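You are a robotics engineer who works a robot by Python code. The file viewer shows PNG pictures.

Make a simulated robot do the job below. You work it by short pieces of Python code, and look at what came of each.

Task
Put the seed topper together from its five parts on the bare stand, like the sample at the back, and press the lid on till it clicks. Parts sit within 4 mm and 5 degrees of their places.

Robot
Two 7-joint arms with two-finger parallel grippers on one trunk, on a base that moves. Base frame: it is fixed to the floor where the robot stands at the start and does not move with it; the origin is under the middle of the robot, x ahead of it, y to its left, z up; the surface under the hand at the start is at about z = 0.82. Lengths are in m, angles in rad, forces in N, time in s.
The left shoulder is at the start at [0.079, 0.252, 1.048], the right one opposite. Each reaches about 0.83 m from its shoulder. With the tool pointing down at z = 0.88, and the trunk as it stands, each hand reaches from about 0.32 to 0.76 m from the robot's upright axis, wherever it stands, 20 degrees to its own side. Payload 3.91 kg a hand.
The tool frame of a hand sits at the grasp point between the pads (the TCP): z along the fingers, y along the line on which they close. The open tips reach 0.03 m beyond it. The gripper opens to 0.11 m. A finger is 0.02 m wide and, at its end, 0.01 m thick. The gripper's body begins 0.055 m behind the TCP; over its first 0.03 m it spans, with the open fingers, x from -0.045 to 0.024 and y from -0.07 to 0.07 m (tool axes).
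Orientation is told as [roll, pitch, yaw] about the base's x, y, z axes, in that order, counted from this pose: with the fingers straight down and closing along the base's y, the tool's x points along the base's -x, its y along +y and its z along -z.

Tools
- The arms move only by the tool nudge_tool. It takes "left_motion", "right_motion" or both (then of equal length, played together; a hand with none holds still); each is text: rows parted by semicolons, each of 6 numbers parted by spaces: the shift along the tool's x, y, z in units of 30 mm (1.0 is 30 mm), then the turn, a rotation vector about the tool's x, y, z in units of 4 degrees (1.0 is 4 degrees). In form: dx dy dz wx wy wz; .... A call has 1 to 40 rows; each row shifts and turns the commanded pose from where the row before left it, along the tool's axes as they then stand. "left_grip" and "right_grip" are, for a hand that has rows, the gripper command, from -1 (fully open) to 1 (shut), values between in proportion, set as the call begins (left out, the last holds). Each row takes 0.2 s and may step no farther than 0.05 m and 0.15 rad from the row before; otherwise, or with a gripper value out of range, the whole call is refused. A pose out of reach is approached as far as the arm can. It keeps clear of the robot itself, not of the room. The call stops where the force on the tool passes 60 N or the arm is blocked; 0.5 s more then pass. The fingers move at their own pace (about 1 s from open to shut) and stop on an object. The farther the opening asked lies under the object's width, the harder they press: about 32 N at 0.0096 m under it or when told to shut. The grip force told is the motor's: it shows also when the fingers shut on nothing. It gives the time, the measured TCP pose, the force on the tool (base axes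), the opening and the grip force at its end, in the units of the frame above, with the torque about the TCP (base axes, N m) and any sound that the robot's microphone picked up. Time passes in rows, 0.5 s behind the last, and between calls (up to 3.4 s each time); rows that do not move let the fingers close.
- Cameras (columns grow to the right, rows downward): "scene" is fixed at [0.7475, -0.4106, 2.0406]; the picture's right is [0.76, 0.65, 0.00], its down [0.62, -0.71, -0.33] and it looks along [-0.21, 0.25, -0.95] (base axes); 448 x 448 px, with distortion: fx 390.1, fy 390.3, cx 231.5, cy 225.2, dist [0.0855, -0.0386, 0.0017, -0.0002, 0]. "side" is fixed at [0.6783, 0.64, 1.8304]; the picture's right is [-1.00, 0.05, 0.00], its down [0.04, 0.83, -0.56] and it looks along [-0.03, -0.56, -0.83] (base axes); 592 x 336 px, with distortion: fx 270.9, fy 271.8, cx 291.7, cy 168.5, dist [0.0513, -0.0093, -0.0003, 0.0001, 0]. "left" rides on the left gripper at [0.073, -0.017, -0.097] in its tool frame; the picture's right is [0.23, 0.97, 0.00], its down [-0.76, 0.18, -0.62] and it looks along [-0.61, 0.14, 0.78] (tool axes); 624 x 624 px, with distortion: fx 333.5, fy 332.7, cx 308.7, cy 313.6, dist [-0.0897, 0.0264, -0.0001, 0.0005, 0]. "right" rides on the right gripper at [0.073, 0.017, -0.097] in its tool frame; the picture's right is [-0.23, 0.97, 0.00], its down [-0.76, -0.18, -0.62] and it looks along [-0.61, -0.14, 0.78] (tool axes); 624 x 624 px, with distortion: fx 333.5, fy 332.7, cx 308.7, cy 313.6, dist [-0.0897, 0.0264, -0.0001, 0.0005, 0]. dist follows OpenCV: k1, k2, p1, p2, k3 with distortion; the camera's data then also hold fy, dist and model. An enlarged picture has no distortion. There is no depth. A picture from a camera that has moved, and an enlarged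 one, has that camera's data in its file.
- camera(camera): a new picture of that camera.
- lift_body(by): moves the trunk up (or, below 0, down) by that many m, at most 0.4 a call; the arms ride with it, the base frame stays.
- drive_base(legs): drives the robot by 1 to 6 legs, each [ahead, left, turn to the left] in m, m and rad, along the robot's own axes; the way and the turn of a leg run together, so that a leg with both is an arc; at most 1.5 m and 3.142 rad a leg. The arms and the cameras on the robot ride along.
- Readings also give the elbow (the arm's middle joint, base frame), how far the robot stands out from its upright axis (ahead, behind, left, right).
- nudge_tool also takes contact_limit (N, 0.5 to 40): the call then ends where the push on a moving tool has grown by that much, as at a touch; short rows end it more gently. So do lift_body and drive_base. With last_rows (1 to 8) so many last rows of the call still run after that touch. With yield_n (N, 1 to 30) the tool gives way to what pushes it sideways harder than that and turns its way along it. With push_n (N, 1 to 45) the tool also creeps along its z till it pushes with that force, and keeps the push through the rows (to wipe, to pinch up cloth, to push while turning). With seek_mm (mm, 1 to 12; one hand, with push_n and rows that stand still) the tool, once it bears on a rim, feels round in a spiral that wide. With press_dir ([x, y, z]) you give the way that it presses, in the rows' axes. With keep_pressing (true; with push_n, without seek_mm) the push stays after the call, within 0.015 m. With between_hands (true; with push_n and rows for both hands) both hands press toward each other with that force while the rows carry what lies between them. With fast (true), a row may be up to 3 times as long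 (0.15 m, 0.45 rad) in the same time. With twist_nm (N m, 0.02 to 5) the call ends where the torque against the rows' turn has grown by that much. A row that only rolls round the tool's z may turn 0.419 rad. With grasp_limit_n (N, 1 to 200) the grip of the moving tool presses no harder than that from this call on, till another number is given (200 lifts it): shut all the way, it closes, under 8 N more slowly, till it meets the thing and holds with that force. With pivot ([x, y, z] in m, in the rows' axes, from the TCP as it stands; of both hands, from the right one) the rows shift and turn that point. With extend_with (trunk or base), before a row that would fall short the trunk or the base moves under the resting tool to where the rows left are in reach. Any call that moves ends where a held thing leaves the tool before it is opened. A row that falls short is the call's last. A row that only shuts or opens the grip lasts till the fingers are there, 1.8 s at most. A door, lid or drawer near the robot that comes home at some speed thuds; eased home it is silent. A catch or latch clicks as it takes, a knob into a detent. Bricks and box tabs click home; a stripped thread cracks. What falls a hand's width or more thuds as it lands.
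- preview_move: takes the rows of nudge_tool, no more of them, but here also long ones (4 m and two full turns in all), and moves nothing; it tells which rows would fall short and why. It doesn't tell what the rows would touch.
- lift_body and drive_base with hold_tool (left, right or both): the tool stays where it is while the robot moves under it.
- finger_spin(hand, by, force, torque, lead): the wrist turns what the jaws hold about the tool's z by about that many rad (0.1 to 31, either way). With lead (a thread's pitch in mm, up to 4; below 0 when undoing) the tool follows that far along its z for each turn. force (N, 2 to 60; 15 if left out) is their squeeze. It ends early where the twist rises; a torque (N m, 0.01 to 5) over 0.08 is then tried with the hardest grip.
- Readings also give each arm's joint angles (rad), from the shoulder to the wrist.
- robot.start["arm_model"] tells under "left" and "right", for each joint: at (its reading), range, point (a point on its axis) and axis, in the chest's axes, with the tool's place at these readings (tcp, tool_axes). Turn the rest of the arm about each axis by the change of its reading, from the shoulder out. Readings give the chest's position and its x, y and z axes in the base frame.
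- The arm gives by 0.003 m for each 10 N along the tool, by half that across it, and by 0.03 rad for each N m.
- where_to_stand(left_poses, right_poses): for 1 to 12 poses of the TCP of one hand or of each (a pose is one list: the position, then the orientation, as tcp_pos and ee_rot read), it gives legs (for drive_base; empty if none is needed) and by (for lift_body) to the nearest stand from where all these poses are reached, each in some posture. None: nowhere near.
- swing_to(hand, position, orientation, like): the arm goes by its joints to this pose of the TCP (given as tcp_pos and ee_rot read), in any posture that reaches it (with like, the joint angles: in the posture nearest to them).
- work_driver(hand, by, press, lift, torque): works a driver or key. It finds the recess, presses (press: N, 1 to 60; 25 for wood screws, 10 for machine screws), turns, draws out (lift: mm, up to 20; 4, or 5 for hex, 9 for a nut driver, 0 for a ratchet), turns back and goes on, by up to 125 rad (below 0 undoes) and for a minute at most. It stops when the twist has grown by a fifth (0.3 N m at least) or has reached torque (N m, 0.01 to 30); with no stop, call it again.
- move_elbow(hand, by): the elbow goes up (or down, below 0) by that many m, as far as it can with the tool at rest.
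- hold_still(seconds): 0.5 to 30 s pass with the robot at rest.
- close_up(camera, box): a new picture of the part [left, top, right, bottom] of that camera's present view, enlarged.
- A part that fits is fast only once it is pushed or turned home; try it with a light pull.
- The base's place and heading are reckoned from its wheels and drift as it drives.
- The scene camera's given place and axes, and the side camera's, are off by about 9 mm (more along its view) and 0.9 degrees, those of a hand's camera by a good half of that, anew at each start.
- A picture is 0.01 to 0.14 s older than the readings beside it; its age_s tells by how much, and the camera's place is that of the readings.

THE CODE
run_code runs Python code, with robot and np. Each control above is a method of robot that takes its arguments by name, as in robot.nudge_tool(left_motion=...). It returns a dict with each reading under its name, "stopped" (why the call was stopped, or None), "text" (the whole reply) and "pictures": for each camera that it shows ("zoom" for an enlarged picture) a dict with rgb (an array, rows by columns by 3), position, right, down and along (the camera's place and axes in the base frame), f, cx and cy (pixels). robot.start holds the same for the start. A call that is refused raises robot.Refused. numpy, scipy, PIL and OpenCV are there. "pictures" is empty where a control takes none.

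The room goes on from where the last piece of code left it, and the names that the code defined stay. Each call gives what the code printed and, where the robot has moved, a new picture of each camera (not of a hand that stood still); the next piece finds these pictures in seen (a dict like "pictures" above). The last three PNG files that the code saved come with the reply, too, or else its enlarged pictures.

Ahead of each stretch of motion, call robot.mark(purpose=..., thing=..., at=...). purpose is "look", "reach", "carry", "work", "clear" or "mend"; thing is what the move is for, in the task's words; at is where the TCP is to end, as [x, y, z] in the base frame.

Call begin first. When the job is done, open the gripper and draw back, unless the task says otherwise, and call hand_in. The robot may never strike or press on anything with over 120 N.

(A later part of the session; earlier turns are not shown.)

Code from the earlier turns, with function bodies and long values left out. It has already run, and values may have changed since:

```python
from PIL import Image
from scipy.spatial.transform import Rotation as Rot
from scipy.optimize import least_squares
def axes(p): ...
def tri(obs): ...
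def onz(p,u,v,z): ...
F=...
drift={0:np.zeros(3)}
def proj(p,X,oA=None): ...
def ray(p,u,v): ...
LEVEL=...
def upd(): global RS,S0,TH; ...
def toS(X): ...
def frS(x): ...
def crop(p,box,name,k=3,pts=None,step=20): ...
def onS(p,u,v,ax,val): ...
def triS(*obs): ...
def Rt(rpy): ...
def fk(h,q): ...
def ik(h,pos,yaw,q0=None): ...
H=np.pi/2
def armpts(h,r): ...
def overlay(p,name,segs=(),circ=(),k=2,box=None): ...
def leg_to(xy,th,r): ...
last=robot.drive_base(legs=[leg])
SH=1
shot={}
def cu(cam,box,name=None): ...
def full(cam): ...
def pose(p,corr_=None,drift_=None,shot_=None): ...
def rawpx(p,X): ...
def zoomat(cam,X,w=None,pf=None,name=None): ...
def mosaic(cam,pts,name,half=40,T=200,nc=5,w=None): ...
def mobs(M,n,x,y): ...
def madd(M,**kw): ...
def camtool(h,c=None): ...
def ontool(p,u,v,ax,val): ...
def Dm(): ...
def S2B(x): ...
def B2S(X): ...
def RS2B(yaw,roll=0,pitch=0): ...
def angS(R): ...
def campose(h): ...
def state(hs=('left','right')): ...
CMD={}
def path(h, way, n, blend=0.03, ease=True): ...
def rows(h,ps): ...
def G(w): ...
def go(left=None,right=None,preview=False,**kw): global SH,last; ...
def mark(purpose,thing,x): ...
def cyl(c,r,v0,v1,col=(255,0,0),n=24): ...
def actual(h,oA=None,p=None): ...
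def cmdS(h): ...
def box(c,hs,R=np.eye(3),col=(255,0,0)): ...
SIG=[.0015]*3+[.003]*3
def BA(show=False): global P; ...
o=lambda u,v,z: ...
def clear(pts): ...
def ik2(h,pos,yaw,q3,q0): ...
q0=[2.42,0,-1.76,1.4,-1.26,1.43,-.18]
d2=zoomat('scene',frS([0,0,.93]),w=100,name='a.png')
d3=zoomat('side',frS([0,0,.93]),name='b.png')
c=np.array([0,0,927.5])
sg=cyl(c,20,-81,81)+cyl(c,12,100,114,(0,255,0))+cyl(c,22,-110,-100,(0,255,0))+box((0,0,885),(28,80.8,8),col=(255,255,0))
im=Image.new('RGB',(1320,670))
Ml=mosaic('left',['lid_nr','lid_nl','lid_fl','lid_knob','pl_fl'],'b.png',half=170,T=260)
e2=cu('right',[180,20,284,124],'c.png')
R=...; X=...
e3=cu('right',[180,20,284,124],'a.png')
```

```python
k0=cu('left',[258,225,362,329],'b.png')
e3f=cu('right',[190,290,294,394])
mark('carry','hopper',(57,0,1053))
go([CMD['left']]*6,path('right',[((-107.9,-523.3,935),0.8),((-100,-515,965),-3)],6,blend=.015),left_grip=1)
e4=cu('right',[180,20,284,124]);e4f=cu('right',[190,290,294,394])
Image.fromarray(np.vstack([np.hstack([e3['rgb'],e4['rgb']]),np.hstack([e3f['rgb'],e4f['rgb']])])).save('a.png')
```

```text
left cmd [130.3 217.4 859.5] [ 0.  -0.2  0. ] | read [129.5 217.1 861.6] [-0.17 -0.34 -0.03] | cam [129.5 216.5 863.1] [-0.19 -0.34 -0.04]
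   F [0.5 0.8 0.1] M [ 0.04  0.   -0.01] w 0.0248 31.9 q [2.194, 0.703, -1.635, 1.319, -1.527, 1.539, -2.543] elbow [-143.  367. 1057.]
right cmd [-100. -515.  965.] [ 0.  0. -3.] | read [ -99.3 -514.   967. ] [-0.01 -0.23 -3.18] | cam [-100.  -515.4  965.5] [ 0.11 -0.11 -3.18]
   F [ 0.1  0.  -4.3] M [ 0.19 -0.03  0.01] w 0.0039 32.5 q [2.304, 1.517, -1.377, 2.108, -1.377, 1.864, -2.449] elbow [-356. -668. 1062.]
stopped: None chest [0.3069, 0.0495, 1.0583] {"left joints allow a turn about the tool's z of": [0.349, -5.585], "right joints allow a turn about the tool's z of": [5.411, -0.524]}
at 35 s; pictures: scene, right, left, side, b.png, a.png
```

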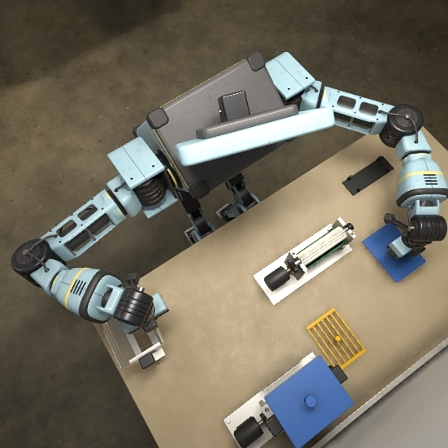

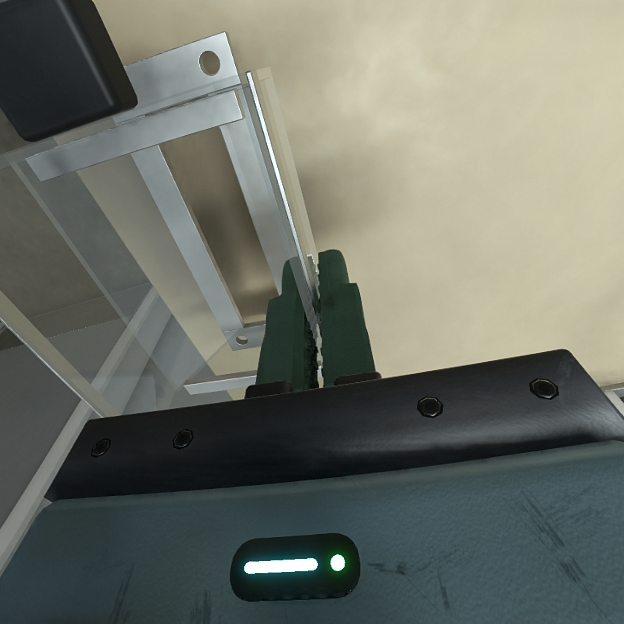

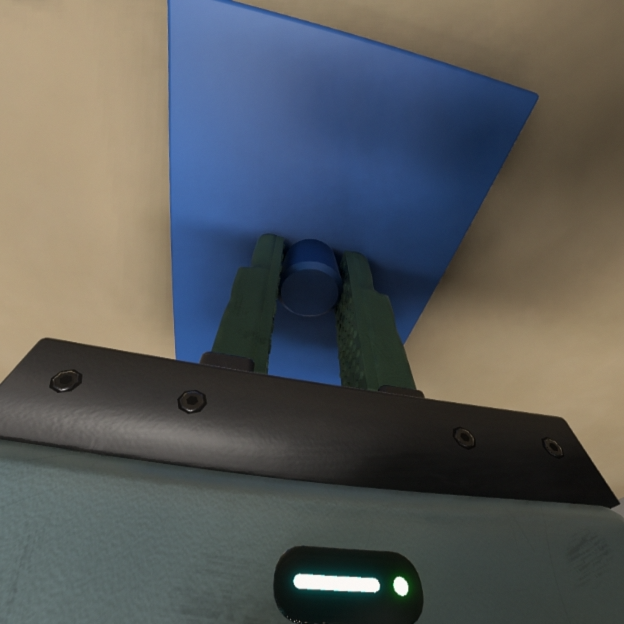

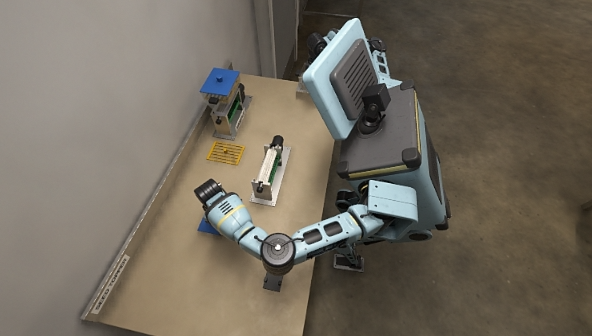

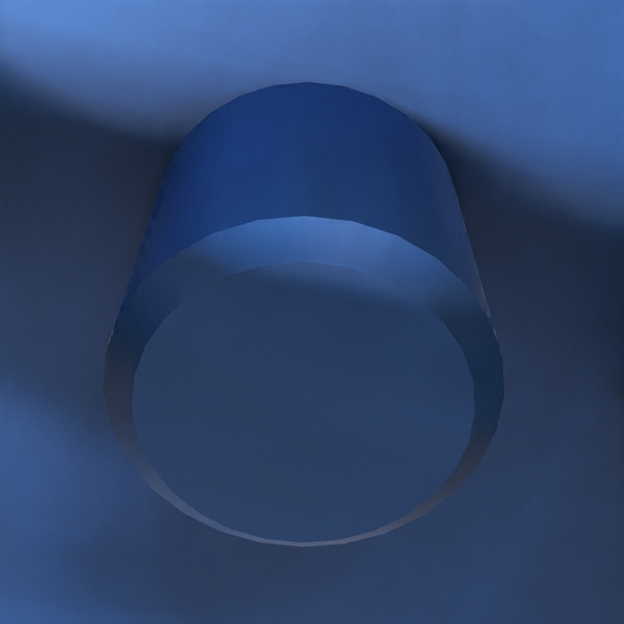

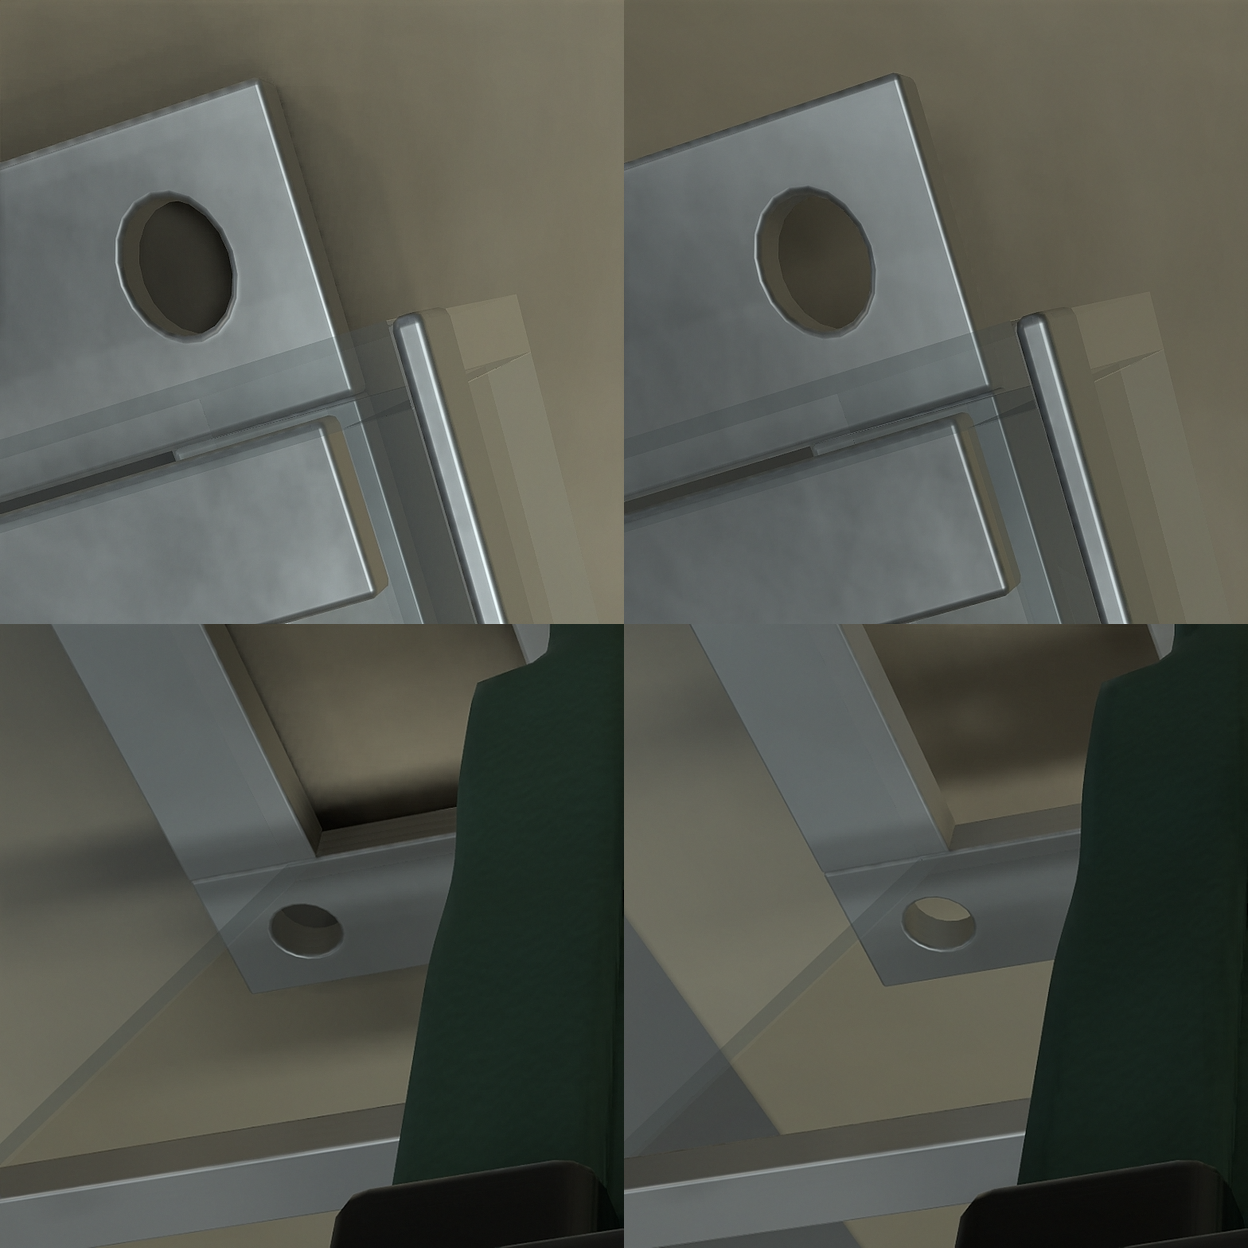

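```python
pr=path('right',[((-15,-300,1100),-58,0,.4),((56.9,-30,1100),-90.4,0,.7),((56.9,0.6,1094),-90.4,0,.7),((56.9,0.6,1076),-90.4,0,.7)],24,blend=.03)
print(np.array([B2S(a[0]) for a in pr]).round(0)[10:].tolist())
if go(right=pr):
    e5=cu('right',[170,10,274,114]);e5f=cu('right',[190,290,294,394])
    Image.fromarray(np.hstack([e5['rgb'],e5f['rgb']])).save('a.png')
    s5=zoomat('side',frS([0,.04,.98]),name='b.png');c5=zoomat('scene',frS([0,0,.97]),w=90,name='c.png')
```

```text
[[-21.0, -315.0, 1091.0], [-13.0, -290.0, 1099.0], [-5.0, -261.0, 1100.0], [3.0, -231.0, 1100.0], [11.0, -202.0, 1100.0], [19.0, -172.0, 1100.0], [27.0, -142.0, 1100.0], [35.0, -113.0, 1100.0], [43.0, -83.0, 1100.0], [51.0, -53.0, 1100.0], [55.0, -26.0, 1098.0], [57.0, -9.0, 1092.0], [57.0, 1.0, 1084.0], [57.0, 1.0, 1076.0]]
PREVIEW right hand would fall short: row 23 (row 23: the arm would meet the robot's body; short by 0.011 m and 0.0 rad; the last pose is in reach with the trunk moved by 0.05 m; with extend_with the robot looks for a place from which the rows are in reach)
at 35 s; pictures: scene, side
```

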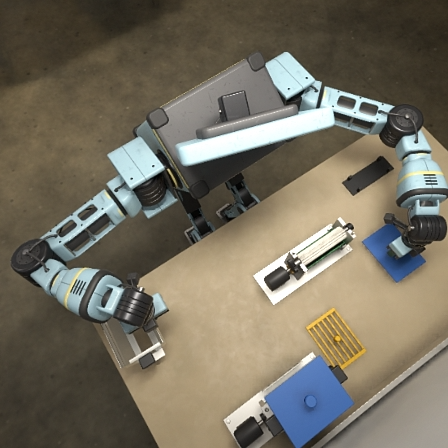

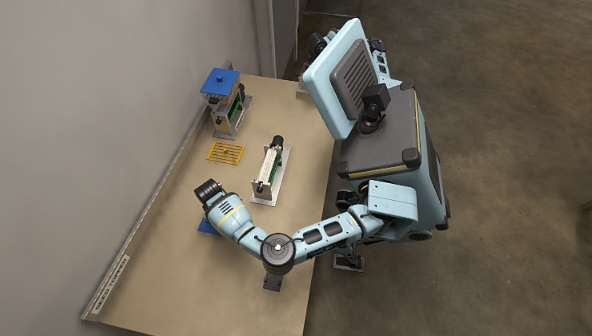

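```python
for bu,bv,bh in[(-.426,.135,-7),(-.435,.15,-7),(-.42,.16,-10),(-.41,.18,-11),(-.425,.13,-10)]:
    b=np.array([bu,bv,0]);Rb=Rot.from_rotvec([0,0,np.radians(bh)]).as_matrix();hh=np.radians(bh)
    for z,q3 in((.856,-1.8),(1.11,-1.6)):
        q,e,a=ik2('right',Rb.T@(np.array([.236,-.106,z])-b),-H-hh,q3,q0);a=[(Rb@x+b)*1000 for x in a]
        print(bu,bv,bh,z,q.round(2),round(e,2),a[3].round(0),clear([a[1],a[3],a[4],a[5]]))
    for h,u,y,z in(('right',.057,-H,1.08),('right',0,0,1.125),('left',0,H,1.135),('left',0,H,1.09)):
        q,e,a=ik2(h,Rb.T@(np.array([u,0,z])-b),y-hh,-1.6,q0);print('    ',h,q.round(2),round(e,2))
x,y,h=last['robot x, y, heading'];b=B2S([x,y,0])/1000;print(b,np.degrees(h+drift[1][2]-TH))
q,e,a=ik2('right',Rot.from_rotvec([0,0,-(h+drift[1][2]-TH)]).apply(np.array([.057,0,1.08])-b),-H,-1.6,q0);print(q.round(2))
```

```text
-0.426 0.135 -7 0.856 [ 2.23  0.21 -1.8   0.78 -1.36  1.48 -1.15] 0.0 [ -55. -206. 1068.] {'hopper': 32, 'handles': 41, 'sample': 28, 's_handle': 41, 's_up': 56}
-0.426 0.135 -7 1.11 [ 2.55 -0.05 -1.62  0.19 -1.42  1.92 -1.44] 1.88 [ -70. -115. 1176.] {'hopper': 53, 'handles': 74, 'sample': 165, 's_handle': 189, 's_up': 247}
     right [ 2.66  0.37 -1.6   1.52 -1.1   1.74 -0.5 ] 0.0
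     right [ 2.8   0.42 -1.6   1.64 -0.95  1.76 -1.99] 0.0
     left [ 2.78 -0.07 -1.53  1.19 -0.98  1.78 -0.12] 0.0
     left [ 2.69 -0.03 -1.54  1.31 -1.04  1.72 -0.05] 0.0
-0.435 0.15 -7 0.856 [ 2.22  0.19 -1.8   0.67 -1.36  1.49 -1.22] 0.0 [ -62. -183. 1064.] {'hopper': 21, 'handles': 24, 'sample': 34, 's_handle': 41, 's_up': 59}
-0.435 0.15 -7 1.11 [ 2.55 -0.03 -1.64  0.19 -1.41  1.9  -1.46] 2.58 [ -79. -108. 1175.] {'hopper': 51, 'handles': 76, 'sample': 167, 's_handle': 192, 's_up': 249}
     right [ 2.65  0.39 -1.6   1.5  -1.12  1.76 -0.54] 0.0
     right [ 2.79  0.45 -1.6   1.63 -0.97  1.78 -2.03] 0.0
     left [ 2.74 -0.13 -1.49  1.08 -1.04  1.83 -0.14] 0.0
     left [ 2.68 -0.09 -1.53  1.22 -1.07  1.73 -0.09] 0.0
-0.42 0.16 -10 0.856 [ 2.22  0.15 -1.8   0.69 -1.36  1.49 -1.23] 0.0 [ -63. -182. 1065.] {'hopper': 21, 'handles': 23, 'sample': 35, 's_handle': 41, 's_up': 59}
-0.42 0.16 -10 1.11 [ 2.54 -0.07 -1.61  0.19 -1.43  1.9  -1.47] 2.47 [ -77. -104. 1175.] {'hopper': 50, 'handles': 76, 'sample': 167, 's_handle': 192, 's_up': 249}
     right [ 2.65  0.37 -1.6   1.52 -1.1   1.74 -0.56] 0.0
     right [ 2.78  0.43 -1.56  1.64 -0.97  1.78 -2.03] 0.0
     left [ 2.73 -0.08 -1.47  1.17 -1.04  1.83 -0.05] 0.0
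     left [ 2.7  -0.04 -1.55  1.3  -1.03  1.71 -0.01] 0.0
-0.41 0.18 -11 0.856 [ 2.22  0.2  -1.8   0.75 -1.36  1.48 -1.23] 0.0 [ -63. -181. 1067.] {'hopper': 20, 'handles': 23, 'sample': 35, 's_handle': 41, 's_up': 60}
-0.41 0.18 -11 1.11 [ 2.55 -0.05 -1.62  0.19 -1.43  1.91 -1.51] 2.07 [ -72.  -94. 1176.] {'hopper': 48, 'handles': 75, 'sample': 168, 's_handle': 192, 's_up': 249}
     right [ 2.66  0.41 -1.6   1.56 -1.1   1.75 -0.58] 0.0
     right [ 2.81  0.47 -1.6   1.68 -0.95  1.77 -2.07] 0.0
     left [ 2.72 -0.12 -1.44  1.13 -1.06  1.84 -0.02] 0.0
     left [ 2.68 -0.08 -1.52  1.26 -1.06  1.73  0.02] 0.0
-0.425 0.13 -10 0.856 [ 2.21  0.07 -1.8   0.62 -1.35  1.49 -1.22] 0.0 [ -62. -185. 1063.] {'hopper': 22, 'handles': 25, 'sample': 34, 's_handle': 41, 's_up': 58}
-0.425 0.13 -10 1.11 [ 2.54 -0.11 -1.6   0.19 -1.43  1.89 -1.43] 2.91 [ -82. -119. 1174.] {'hopper': 54, 'handles': 78, 'sample': 166, 's_handle': 192, 's_up': 248}
     right [ 2.65  0.28 -1.6   1.46 -1.1   1.73 -0.54] 0.0
     right [ 2.79  0.34 -1.58  1.59 -0.96  1.75 -2.02] 0.0
     left [ 2.72  0.02 -1.46  1.28 -1.04  1.83 -0.03] 0.0
     left [ 2.68  0.05 -1.52  1.4  -1.06  1.73  0.01] 0.0
[-0.487  -0.0822  0.    ] 0.7744554188164274
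[ 2.6  -0.17 -1.6   0.82 -1.16  1.8  -0.54]
at 35 s; pictures: none, as the robot has not moved
```

```python
bu,bv,bh=-418,135,-9
x,y,h=last['robot x, y, heading'];b0=B2S([x,y,0]);h0=h+drift[1][2]-TH
rel=Rot.from_rotvec([0,0,-np.radians(bh)]).apply(np.array([57-bu,-12-bv,1103.]))
pre=Rot.from_rotvec([0,0,h0]).apply(rel)+b0;ypre=-90.4-bh+np.degrees(h0);print(pre,ypre)
pr=path('right',[((-35,-330,1100),-50,0,.4),(pre,ypre,0,.7)],18,blend=.04)
pl=path('left',[((130.3,217.4,875),0),((110,217.4,920),0)],18,blend=.012)
if go(pl,pr) and not last['stopped']:
    leg=leg_to(S2B((bu,bv,0)),np.radians(bh)+TH-drift[1][2],last);print(leg)
    before=last;CMD0=dict(CMD);cp0={h:campose(h) for h in CMD}
    last=robot.drive_base(legs=[leg]);SH+=1;print(last['text'])
```

```text
[   6.0457 -146.4172 1103.    ] -80.62554458118358
left cmd [110.  217.4 920. ] [ 0. -0. -0.] | read [109.1 216.3 920.3] [-0.17 -0.34 -0.03] | cam [110.  217.2 921.8] [-0.15 -0.24 -0.06]
   F [ 0.4  0.9 -0.6] M [-0.03  0.   -0.02] w 0.0248 32.1 q [2.286, 0.752, -1.599, 1.414, -1.482, 1.646, -2.492] elbow [-157.  376. 1082.]
right cmd [   6.  -146.4 1103. ] [ -0.     0.7  -80.63] | read [   8.5 -149.2 1106.2] [ -0.34  -0.05 -81.04] | cam [   8.1 -149.3 1104.5] [ -0.32   0.07 -80.98]
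   F [-0.5  0.1 -3.7] M [ 0.07 -0.2  -0.01] w 0.0039 32.2 q [2.679, 0.34, -1.56, 1.466, -1.087, 1.805, -0.527] elbow [-122. -414. 1213.]
stopped: None chest [0.307, 0.0495, 1.0584] {"left joints allow a turn about the tool's z of": [0.524, -5.411], "right joints allow a turn about the tool's z of": [3.665, -2.443]}
[0.053325250149606596, 0.22185132367775434, -0.17059642964774796]
clock: 41.8
left_tcp_pos: [1.0337, 0.2811, 0.9221]
left_ee_rot: [-0.003, -0.004, -0.424]
left_wrist_force: [-0.5, 0.2, -0.5]
left_moment: [0.01, -0.02, -0.04]
left_width: 0.0248
left_gripper_force: 32.7
left_joint angles: [2.286, 0.752, -1.599, 1.414, -1.482, 1.646, -2.492]
left_elbow: [0.8598, 0.5338, 1.083]
right_tcp_pos: [0.7911, -0.0114, 1.1054]
right_ee_rot: [-0.009, -0.001, -1.837]
right_wrist_force: [1.0, -0.1, -4.0]
right_moment: [-0.05, -0.21, -0.03]
right_width: 0.0039
right_gripper_force: 31.6
right_joint angles: [2.676, 0.34, -1.559, 1.463, -1.082, 1.808, -0.527]
right_elbow: [0.5608, -0.1994, 1.2113]
trunk travel left (down, up): [-0.31, 0.204]
robot x, y, heading: [0.3674, 0.2501, -0.408]
stands out: [0.652, 0.314, 0.525, 0.4]
chest position: [0.4246, 0.2259, 1.0595]
chest axes: [[0.7697, -0.3313, -0.5457], [0.3956, 0.9184, 0.0005], [0.501, -0.2163, 0.838]]
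at 42 s; pictures: scene, right, left, side
```

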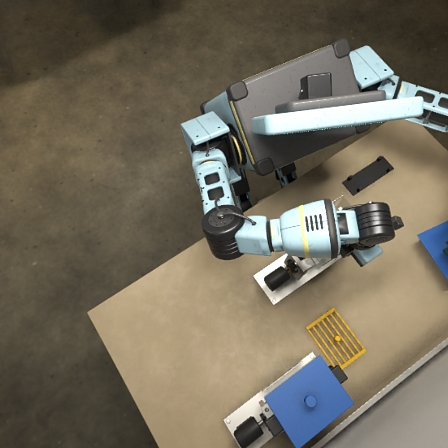

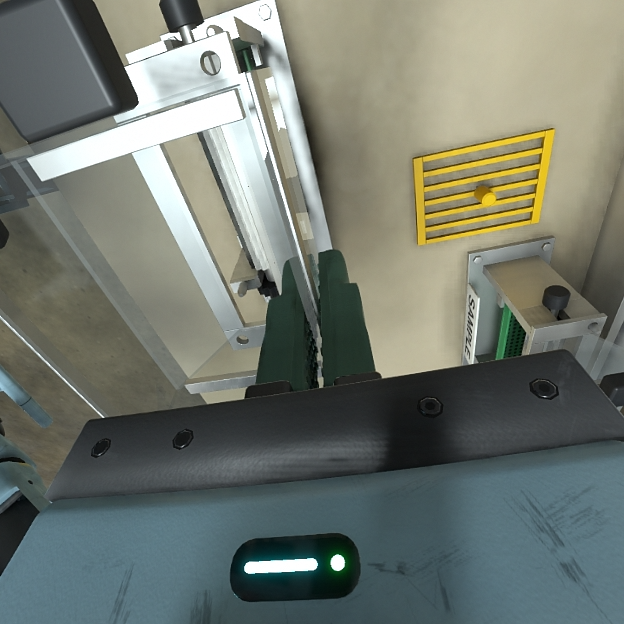

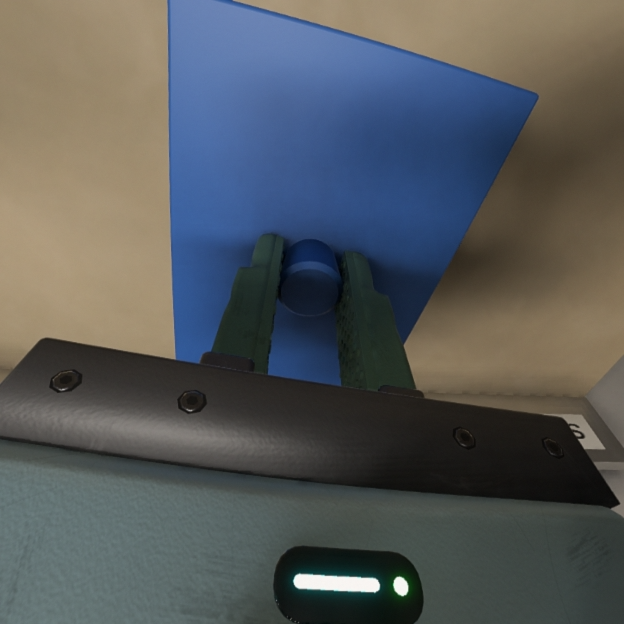

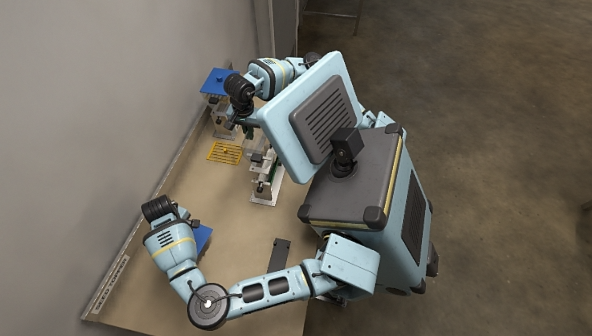

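```python
x0,y0,h0=before['robot x, y, heading'];x1,y1,h1=last['robot x, y, heading']
ca0=np.array(before['chest axes']);ca1=np.array(last['chest axes'])
dh=np.arctan2(-ca1[1,0],ca1[1,1])-np.arctan2(-ca0[1,0],ca0[1,1]);Rd=Rot.from_rotvec([0,0,dh]).as_matrix();print(dh,h1-h0)
for h in CMD: CMD[h]=(Rd@(CMD0[h][0]-[x0,y0,0])+[x1,y1,0],Rd@CMD0[h][1])
ST=2;drift[2]=drift[1].copy();state()
Mr=mosaic('right',['bolt_fl','pin_l','pin_r','ul_on','ul_of','grid_nl','grid_nr','grid_fl','grid_knob'],'a.png',half=130,T=240)
e5=cu('right',[170,10,274,114]);e5f=cu('right',[190,265,294,369])
Image.fromarray(np.hstack([e5['rgb'],e5f['rgb']])).save('b.png')
s5=zoomat('side',frS([0,.06,1.0]),name='c.png')
```

```text
-0.15932621576955452 -0.15899999999999997
left cmd [218.8 326.4 920. ] [ 0.   -0.   -9.13] | read [217.2 328.1 922.1] [-0.21 -0.2  -9.25] | cam [217.5 327.7 922.8] [-0.23 -0.19 -9.15]
   F [-0.5  0.1 -0.5] M [ 0.01 -0.02 -0.04] w 0.0248 32.7 q [2.286, 0.752, -1.599, 1.414, -1.482, 1.646, -2.492] elbow [ -16.  527. 1083.]
right cmd [  58.4  -16.4 1103. ] [  0.11   0.69 -89.75] | read [  58.8  -17.3 1105.4] [ -0.06   0.52 -90.21] | cam [  57.7  -17.1 1104.1] [  0.01   0.4  -90.2 ]
   F [ 1.   0.2 -4. ] M [ 0.01 -0.22 -0.03] w 0.0039 31.6 q [2.676, 0.34, -1.559, 1.463, -1.082, 1.808, -0.527] elbow [-115. -259. 1211.]
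stopped: None chest [0.4246, 0.2259, 1.0595] {}
at 42 s; pictures: a.png, b.png, c.png
```

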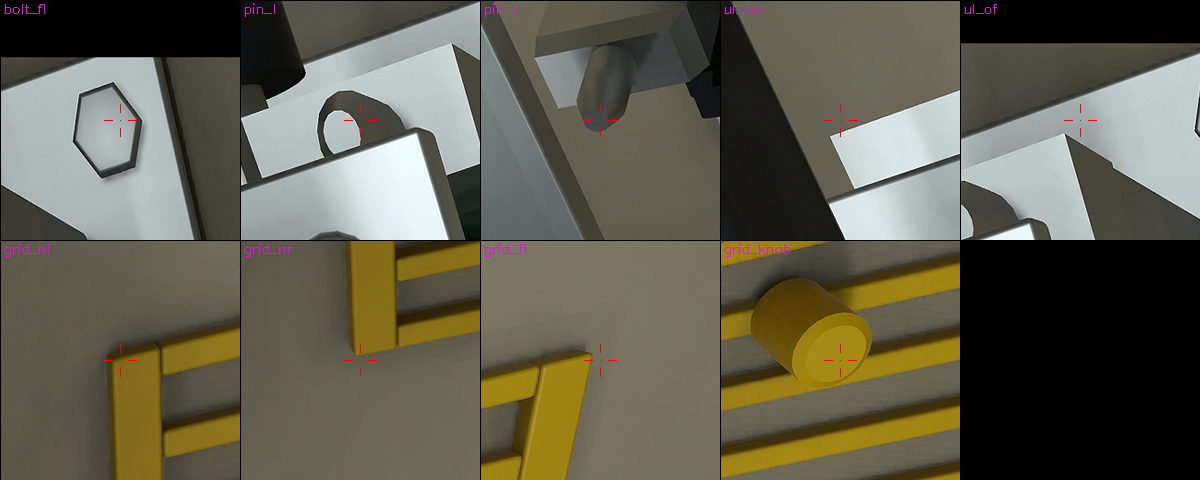

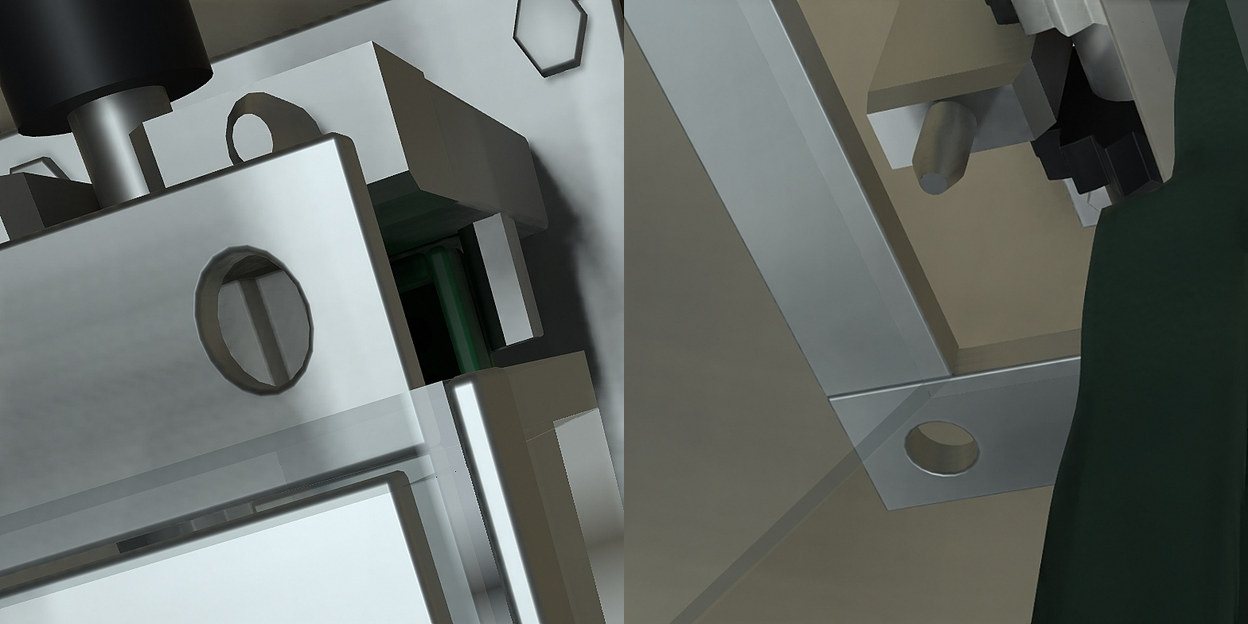

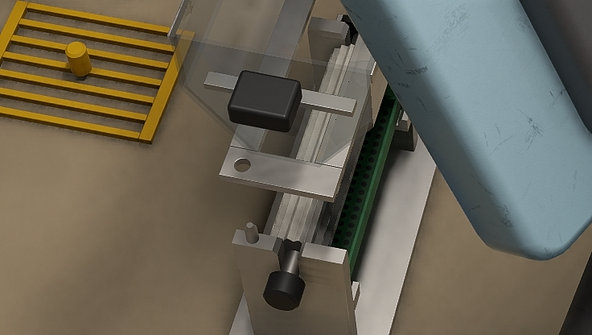

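```python
madd(Mr,bolt_fl=(107,127),pin_l=(342,133),pin_r=(595,121),ul_on=(829,136),ul_of=(1064,133),grid_nl=(112,359),grid_nr=(355,356),grid_fl=(592,352),grid_knob=(835,354))
BA(['pin_l','pin_r','grid_knob','grid_nl','grid_nr','grid_fl'])
# hopper model in its seated frame (z from the flange top)
hc=(P['hole_n']+P['hole_f'])/2;d=P['hole_n']-P['hole_f'];dp=toS(P['pin_l'])-toS(P['pin_r'])
Rh=Rot.from_rotvec([0,0,np.arctan2(dp[1],dp[0])-np.arctan2(d[1],d[0])])
HM={n:Rh.apply(P[n]-hc)*1000 for n in['hole_n','hole_f']+LEVEL[4]};print(HM)
def pnp(obs,x0,prior=None):
    def f(x):
        R=Rot.from_rotvec(np.radians(x[3:]))
        r=np.concatenate([proj(p,frS((R.apply(m)+x[:3])/1000))-[u,v] for m,(p,u,v) in obs])
        return np.r_[r,(x-x0)/np.array(prior)] if prior else r
    s=least_squares(f,np.array(x0,float));print('pose',s.x.round(2),'+-',np.sqrt(np.diag(np.linalg.inv(s.jac.T@s.jac))).round(2),'res',s.fun[:2*len(obs)].round(1))
    return s.x[:3],Rot.from_rotvec(np.radians(s.x[3:])).as_matrix()
Xo,Ro=pnp([(HM['hole_n'],(e5,254,320)),(HM['hop_nl'],(e5,463,381)),(HM['hole_f'],(e5f,318,448)),(HM['hole_n'],(s5,242,164))],[0,-16,1010,0,0,0])
X,R=actual('right');Xc,Rc=cmdS('right');print(X.round(1),angS(R),Xc.round(1),angS(Rc))
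def aim(h,Xo,Ro,goal):
    # commanded waypoint that brings the held part (now at Xo,Ro) level and square to goal
    Xc,Rc=cmdS(h);X,_=actual(h);Xn=Ro.T@(X-Xo)+np.array(goal)+(Xc-X);a=angS(Ro.T@Rc)
    return (Xn,a[2],a[0],a[1])
print(aim('right',Xo,Ro,(0,0,979)))
```

```text
scene [ 5.1 -1.8  1.1 10.1  7.5  7.1] +- [2.3 2.1 2.  1.6 1.7 2.3]
side [ 1.4  2.7 -2.9 -1.8  0.5 -0.3] +- [2.3 1.8 2.1 1.4 1.8 2.2]
left [ 0.1  0.3  1.9 -5.2 -4.1 -0.2] +- [0.4 0.4 0.6 1.8 2.1 1.8]
right [-3.  -1.9 -4.9 -0.2 -3.5  0.4] +- [0.4 0.4 0.6 1.6 1.8 1.7]
drift 1 [ 0.0029  0.0043 -0.0061] [0.0014 0.0017 0.0022]
drift 2 [ 0.0049  0.0092 -0.0127] [0.0022 0.0035 0.0038]
shot ('left', 0) [-1.3 -0.2 -1.3 -0.4  0.4 -0.1]
shot ('left', 1) [-0.  -1.8 -0.2 -0.5 -1.1 -1.4]
shot ('left', 2) [ 0.7 -0.9 -0.1 -0.   0.2  0.1]
shot ('left', 10) [ 0.1 -0.8 -0.6  0.4 -0.1  0.4]
shot ('left', 13) [-0.2 -1.1  1.1  1.8 -1.3  1. ]
shot ('right', 0) [ 0.8  0.7 -0.4 -0.4  0.5  1.3]
shot ('right', 1) [ 0.1  0.8 -0.8  0.3 -0.3  0.6]
shot ('right', 2) [ 0.3 -0.8 -0.5 -0.7  1.2  0.1]
shot ('right', 5) [ 1.1 -1.1 -0.7  2.  -0.9  1. ]
shot ('right', 11) [ 0.7 -0.5  0.1  0.5  1.3 -2. ]
shot ('right', 13) [-0.3  0.1 -0.1 -0.8 -0.3 -0.6]
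shot ('right', 17) [-0.   0.4 -0.6 -0.7 -0.4  0. ]
rms 0.65 S0 [0.7418 0.0204 0.    ] -15.39 pin z 0.9687 [0.0014 0.0014 0.0008] [('grid_nl', 'right', 5, [3.1, 2.7]), ('tray_nr', 'right', 0, [0.0, -2.4]), ('cr_fr', 'scene', 0, [1.2, 2.7])]
pin_l [ 24.1  88.  968.8]
pin_r [-24.1 -88.  968.7]
grid_knob [ 236.2 -106.1  847.9]
grid_nl [161.9 -51.6 821.8]
grid_nr [ 161.5 -159.7  822.2]
grid_fl [311.6 -52.4 822.3]
{'hole_n': array([24.1572, 88.2295,  0.0282]), 'hole_f': array([-24.1572, -88.2295,  -0.0282]), 'hop_nr': array([-58.7453,  79.037 , 104.5093]), 'hop_fr': array([-59.0829, -78.8617, 104.4715]), 'hop_nl': array([ 59.2473,  78.9729, 104.3844]), 'hop_fl': array([ 59.0946, -78.9025, 104.3949])}
pose [   3.57  -15.75 1010.51    0.17   -0.91   -0.5 ] +- [0.1  0.06 0.22 0.04 0.05 0.05] res [ 0.1 -0.2 -0.   0.1  0.   0.2  0.8  0.9]
[  59.6  -16.8 1104.9] [ -0.02   0.42 -90.59] [  60.4  -16.1 1103. ] [  0.12   0.69 -90.13]
(array([  58.2944,    0.4007, 1070.5893]), np.float64(-89.63), np.float64(-0.06), np.float64(1.6))
at 42 s; pictures: none, as the robot has not moved
```

```python
mark('carry','hopper',(57,0,1051))
go(right=path('right',[aim('right',Xo,Ro,(0,0,979))],6))
e6=cu('right',[170,10,274,114]);e6f=cu('right',[190,265,294,369])
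Image.fromarray(np.hstack([e6['rgb'],e6f['rgb']])).save('b.png')
s6=zoomat('side',frS([0,.06,1.0]));crop(s6,[180,140,380,280],'c.png',4)
Mr=mosaic('right',['grid_nl','grid_nr','grid_fl','grid_knob'],'a.png',half=100,T=240)
```

```text
right cmd [  58.3    0.4 1070.6] [ -0.06   1.6  -89.63] | read [  58.5    0.  1072.6] [ -0.4    1.15 -90.13] | cam [  58.6    0.5 1072.2] [ -0.39   1.13 -90.03]
   F [ 0.8  0.5 -3.3] M [ 0.01 -0.24 -0.03] w 0.0039 31.5 q [2.628, 0.323, -1.573, 1.517, -1.107, 1.756, -0.485] elbow [-102. -248. 1198.]
stopped: None chest [0.4251, 0.2266, 1.059] {"right joints allow a turn about the tool's z of": [3.665, -2.618]}
at 44 s; pictures: scene, right, side, b.png, c.png, a.png
```

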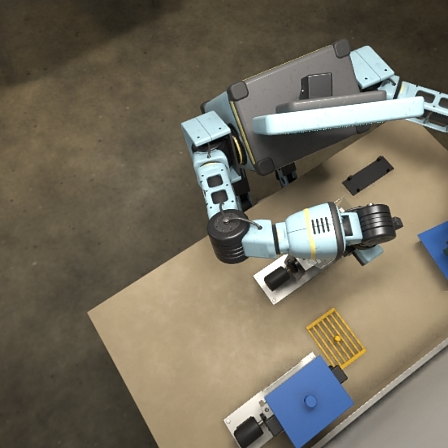

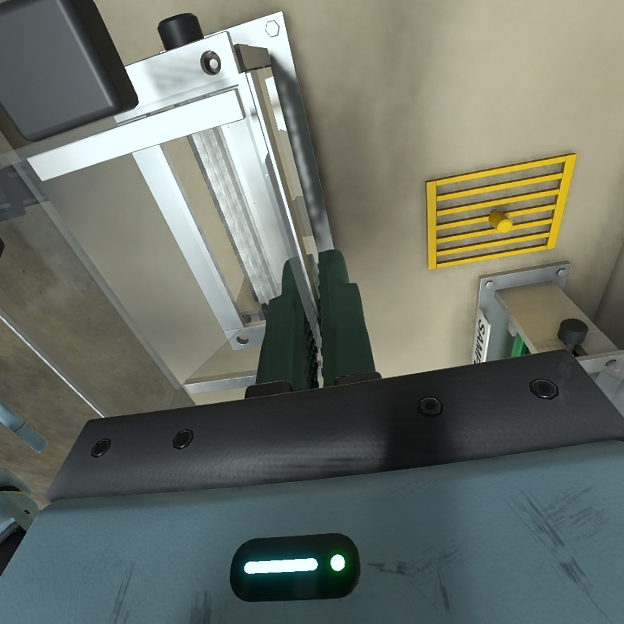

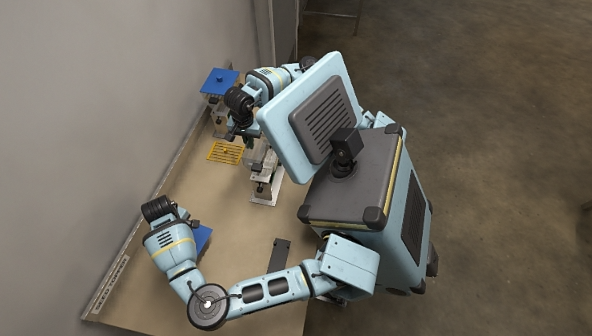

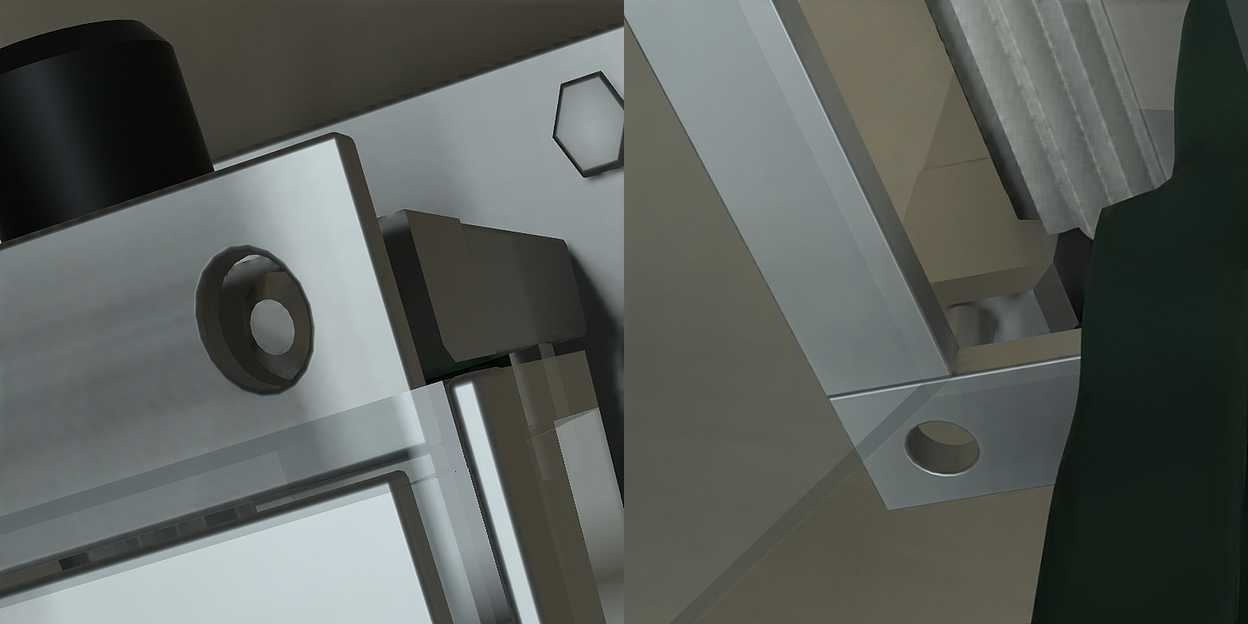

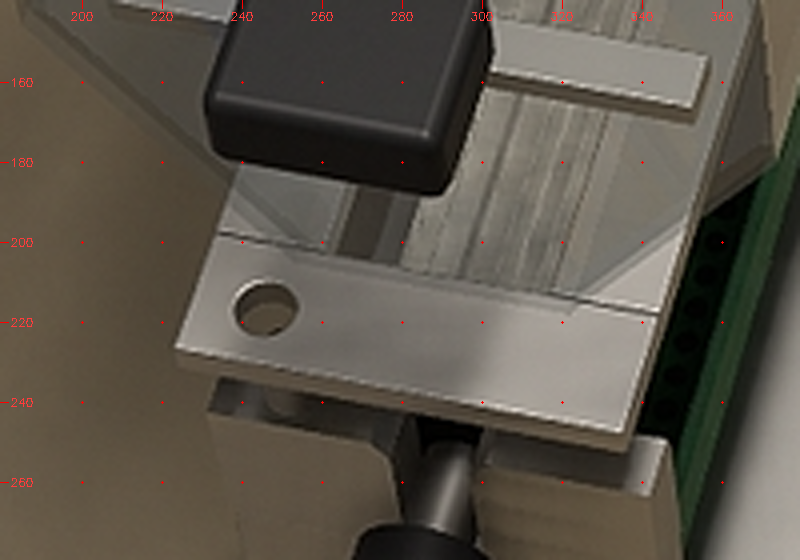

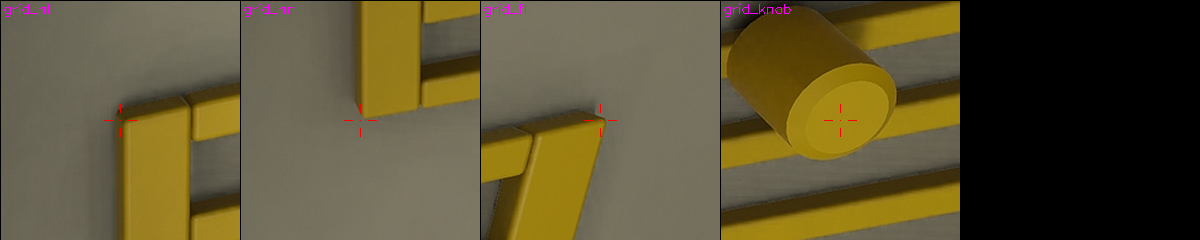

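```python
def fitshot(h,obs):
    key=(h,obs[0][1][0]['sh'])
    def f(x):
        return np.r_[np.concatenate([proj(p,X,pose(p,None,None,{key:x}))-[u,v] for X,(p,u,v) in obs])/2,x/SIG]
    s=least_squares(f,np.zeros(6),x_scale=.001);shot[key]=s.x;print('shot',(s.x*1000).round(1),'res',(s.fun[:-6]*2).round(1))
def mo(M,**kw): return [(P[n],mobs(M,n,*xy)) for n,xy in kw.items()]
fitshot('right',mo(Mr,grid_nl=(122,118),grid_nr=(363,119),grid_fl=(607,117),grid_knob=(847,117))+[(P['pin_l'],(e6,272.5,327)),(P['bolt_fl'],(e6,591,123))])
Xo,Ro=pnp([(HM['hole_n'],(e6,254,320)),(HM['hop_nl'],(e6,463,381)),(HM['hole_f'],(e6f,318,448)),(HM['hole_n'],(s6,246,216.5))],[0,0,979,0,0,0])
print(Xo+Ro@HM['hole_n'],Xo+Ro@HM['hole_f'],aim('right',Xo,Ro,(0,0,958)))
```

```text
shot [-0.2  0.2  0.5  0.5 -0.9  0.8] res [ 1.6  0.   1.   0.1 -0.8 -0.5 -1.5  0.8 -0.5  0.3  0.6 -0.6]
pose [  0.95   0.23 978.15  -0.17  -0.2    0.  ] +- [0.1  0.06 0.22 0.04 0.05 0.05] res [ 0.1 -0.2 -0.   0.   0.   0.2  0.7  0.4]
[ 25.1079  88.462  978.0073] [-23.1997 -87.9985 978.2972] (array([  57.6625,   -0.1052, 1050.2393]), np.float64(-89.63), np.float64(0.11), np.float64(1.8))
at 44 s; pictures: none, as the robot has not moved
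```

```python
pr=path('right',[((57.4,0.2,1067),-89.63,-0.06,1.6),((57.4,0.2,1048.5),-89.63,-0.06,1.6)],9,blend=0,ease=False)
go(right=pr,contact_limit=8)
e7=cu('right',[170,10,274,114]);e7f=cu('right',[190,285,294,389])
Image.fromarray(np.hstack([e7['rgb'],e7f['rgb']])).save('b.png')
s7=zoomat('side',frS([0,.06,1.0]));crop(s7,[180,160,380,300],'c.png',4)
```

```text
right cmd [  57.4    0.2 1048.5] [ -0.06   1.6  -89.63] | read [  58.7    1.  1052.9] [ -0.23   1.15 -90.01] | cam [  59.3    0.2 1051.6] [ -0.14   1.22 -89.97]
   F [ 0.1 -1.2  0.9] M [ 0.08 -0.1   0.04] w 0.0039 32.1 q [2.595, 0.337, -1.583, 1.557, -1.129, 1.721, -0.469] elbow [-100. -257. 1190.]
stopped: None chest [0.4249, 0.2266, 1.0591] {"right joints allow a turn about the tool's z of": [3.665, -2.618]}
at 46 s; pictures: scene, right, side, b.png, c.png
```

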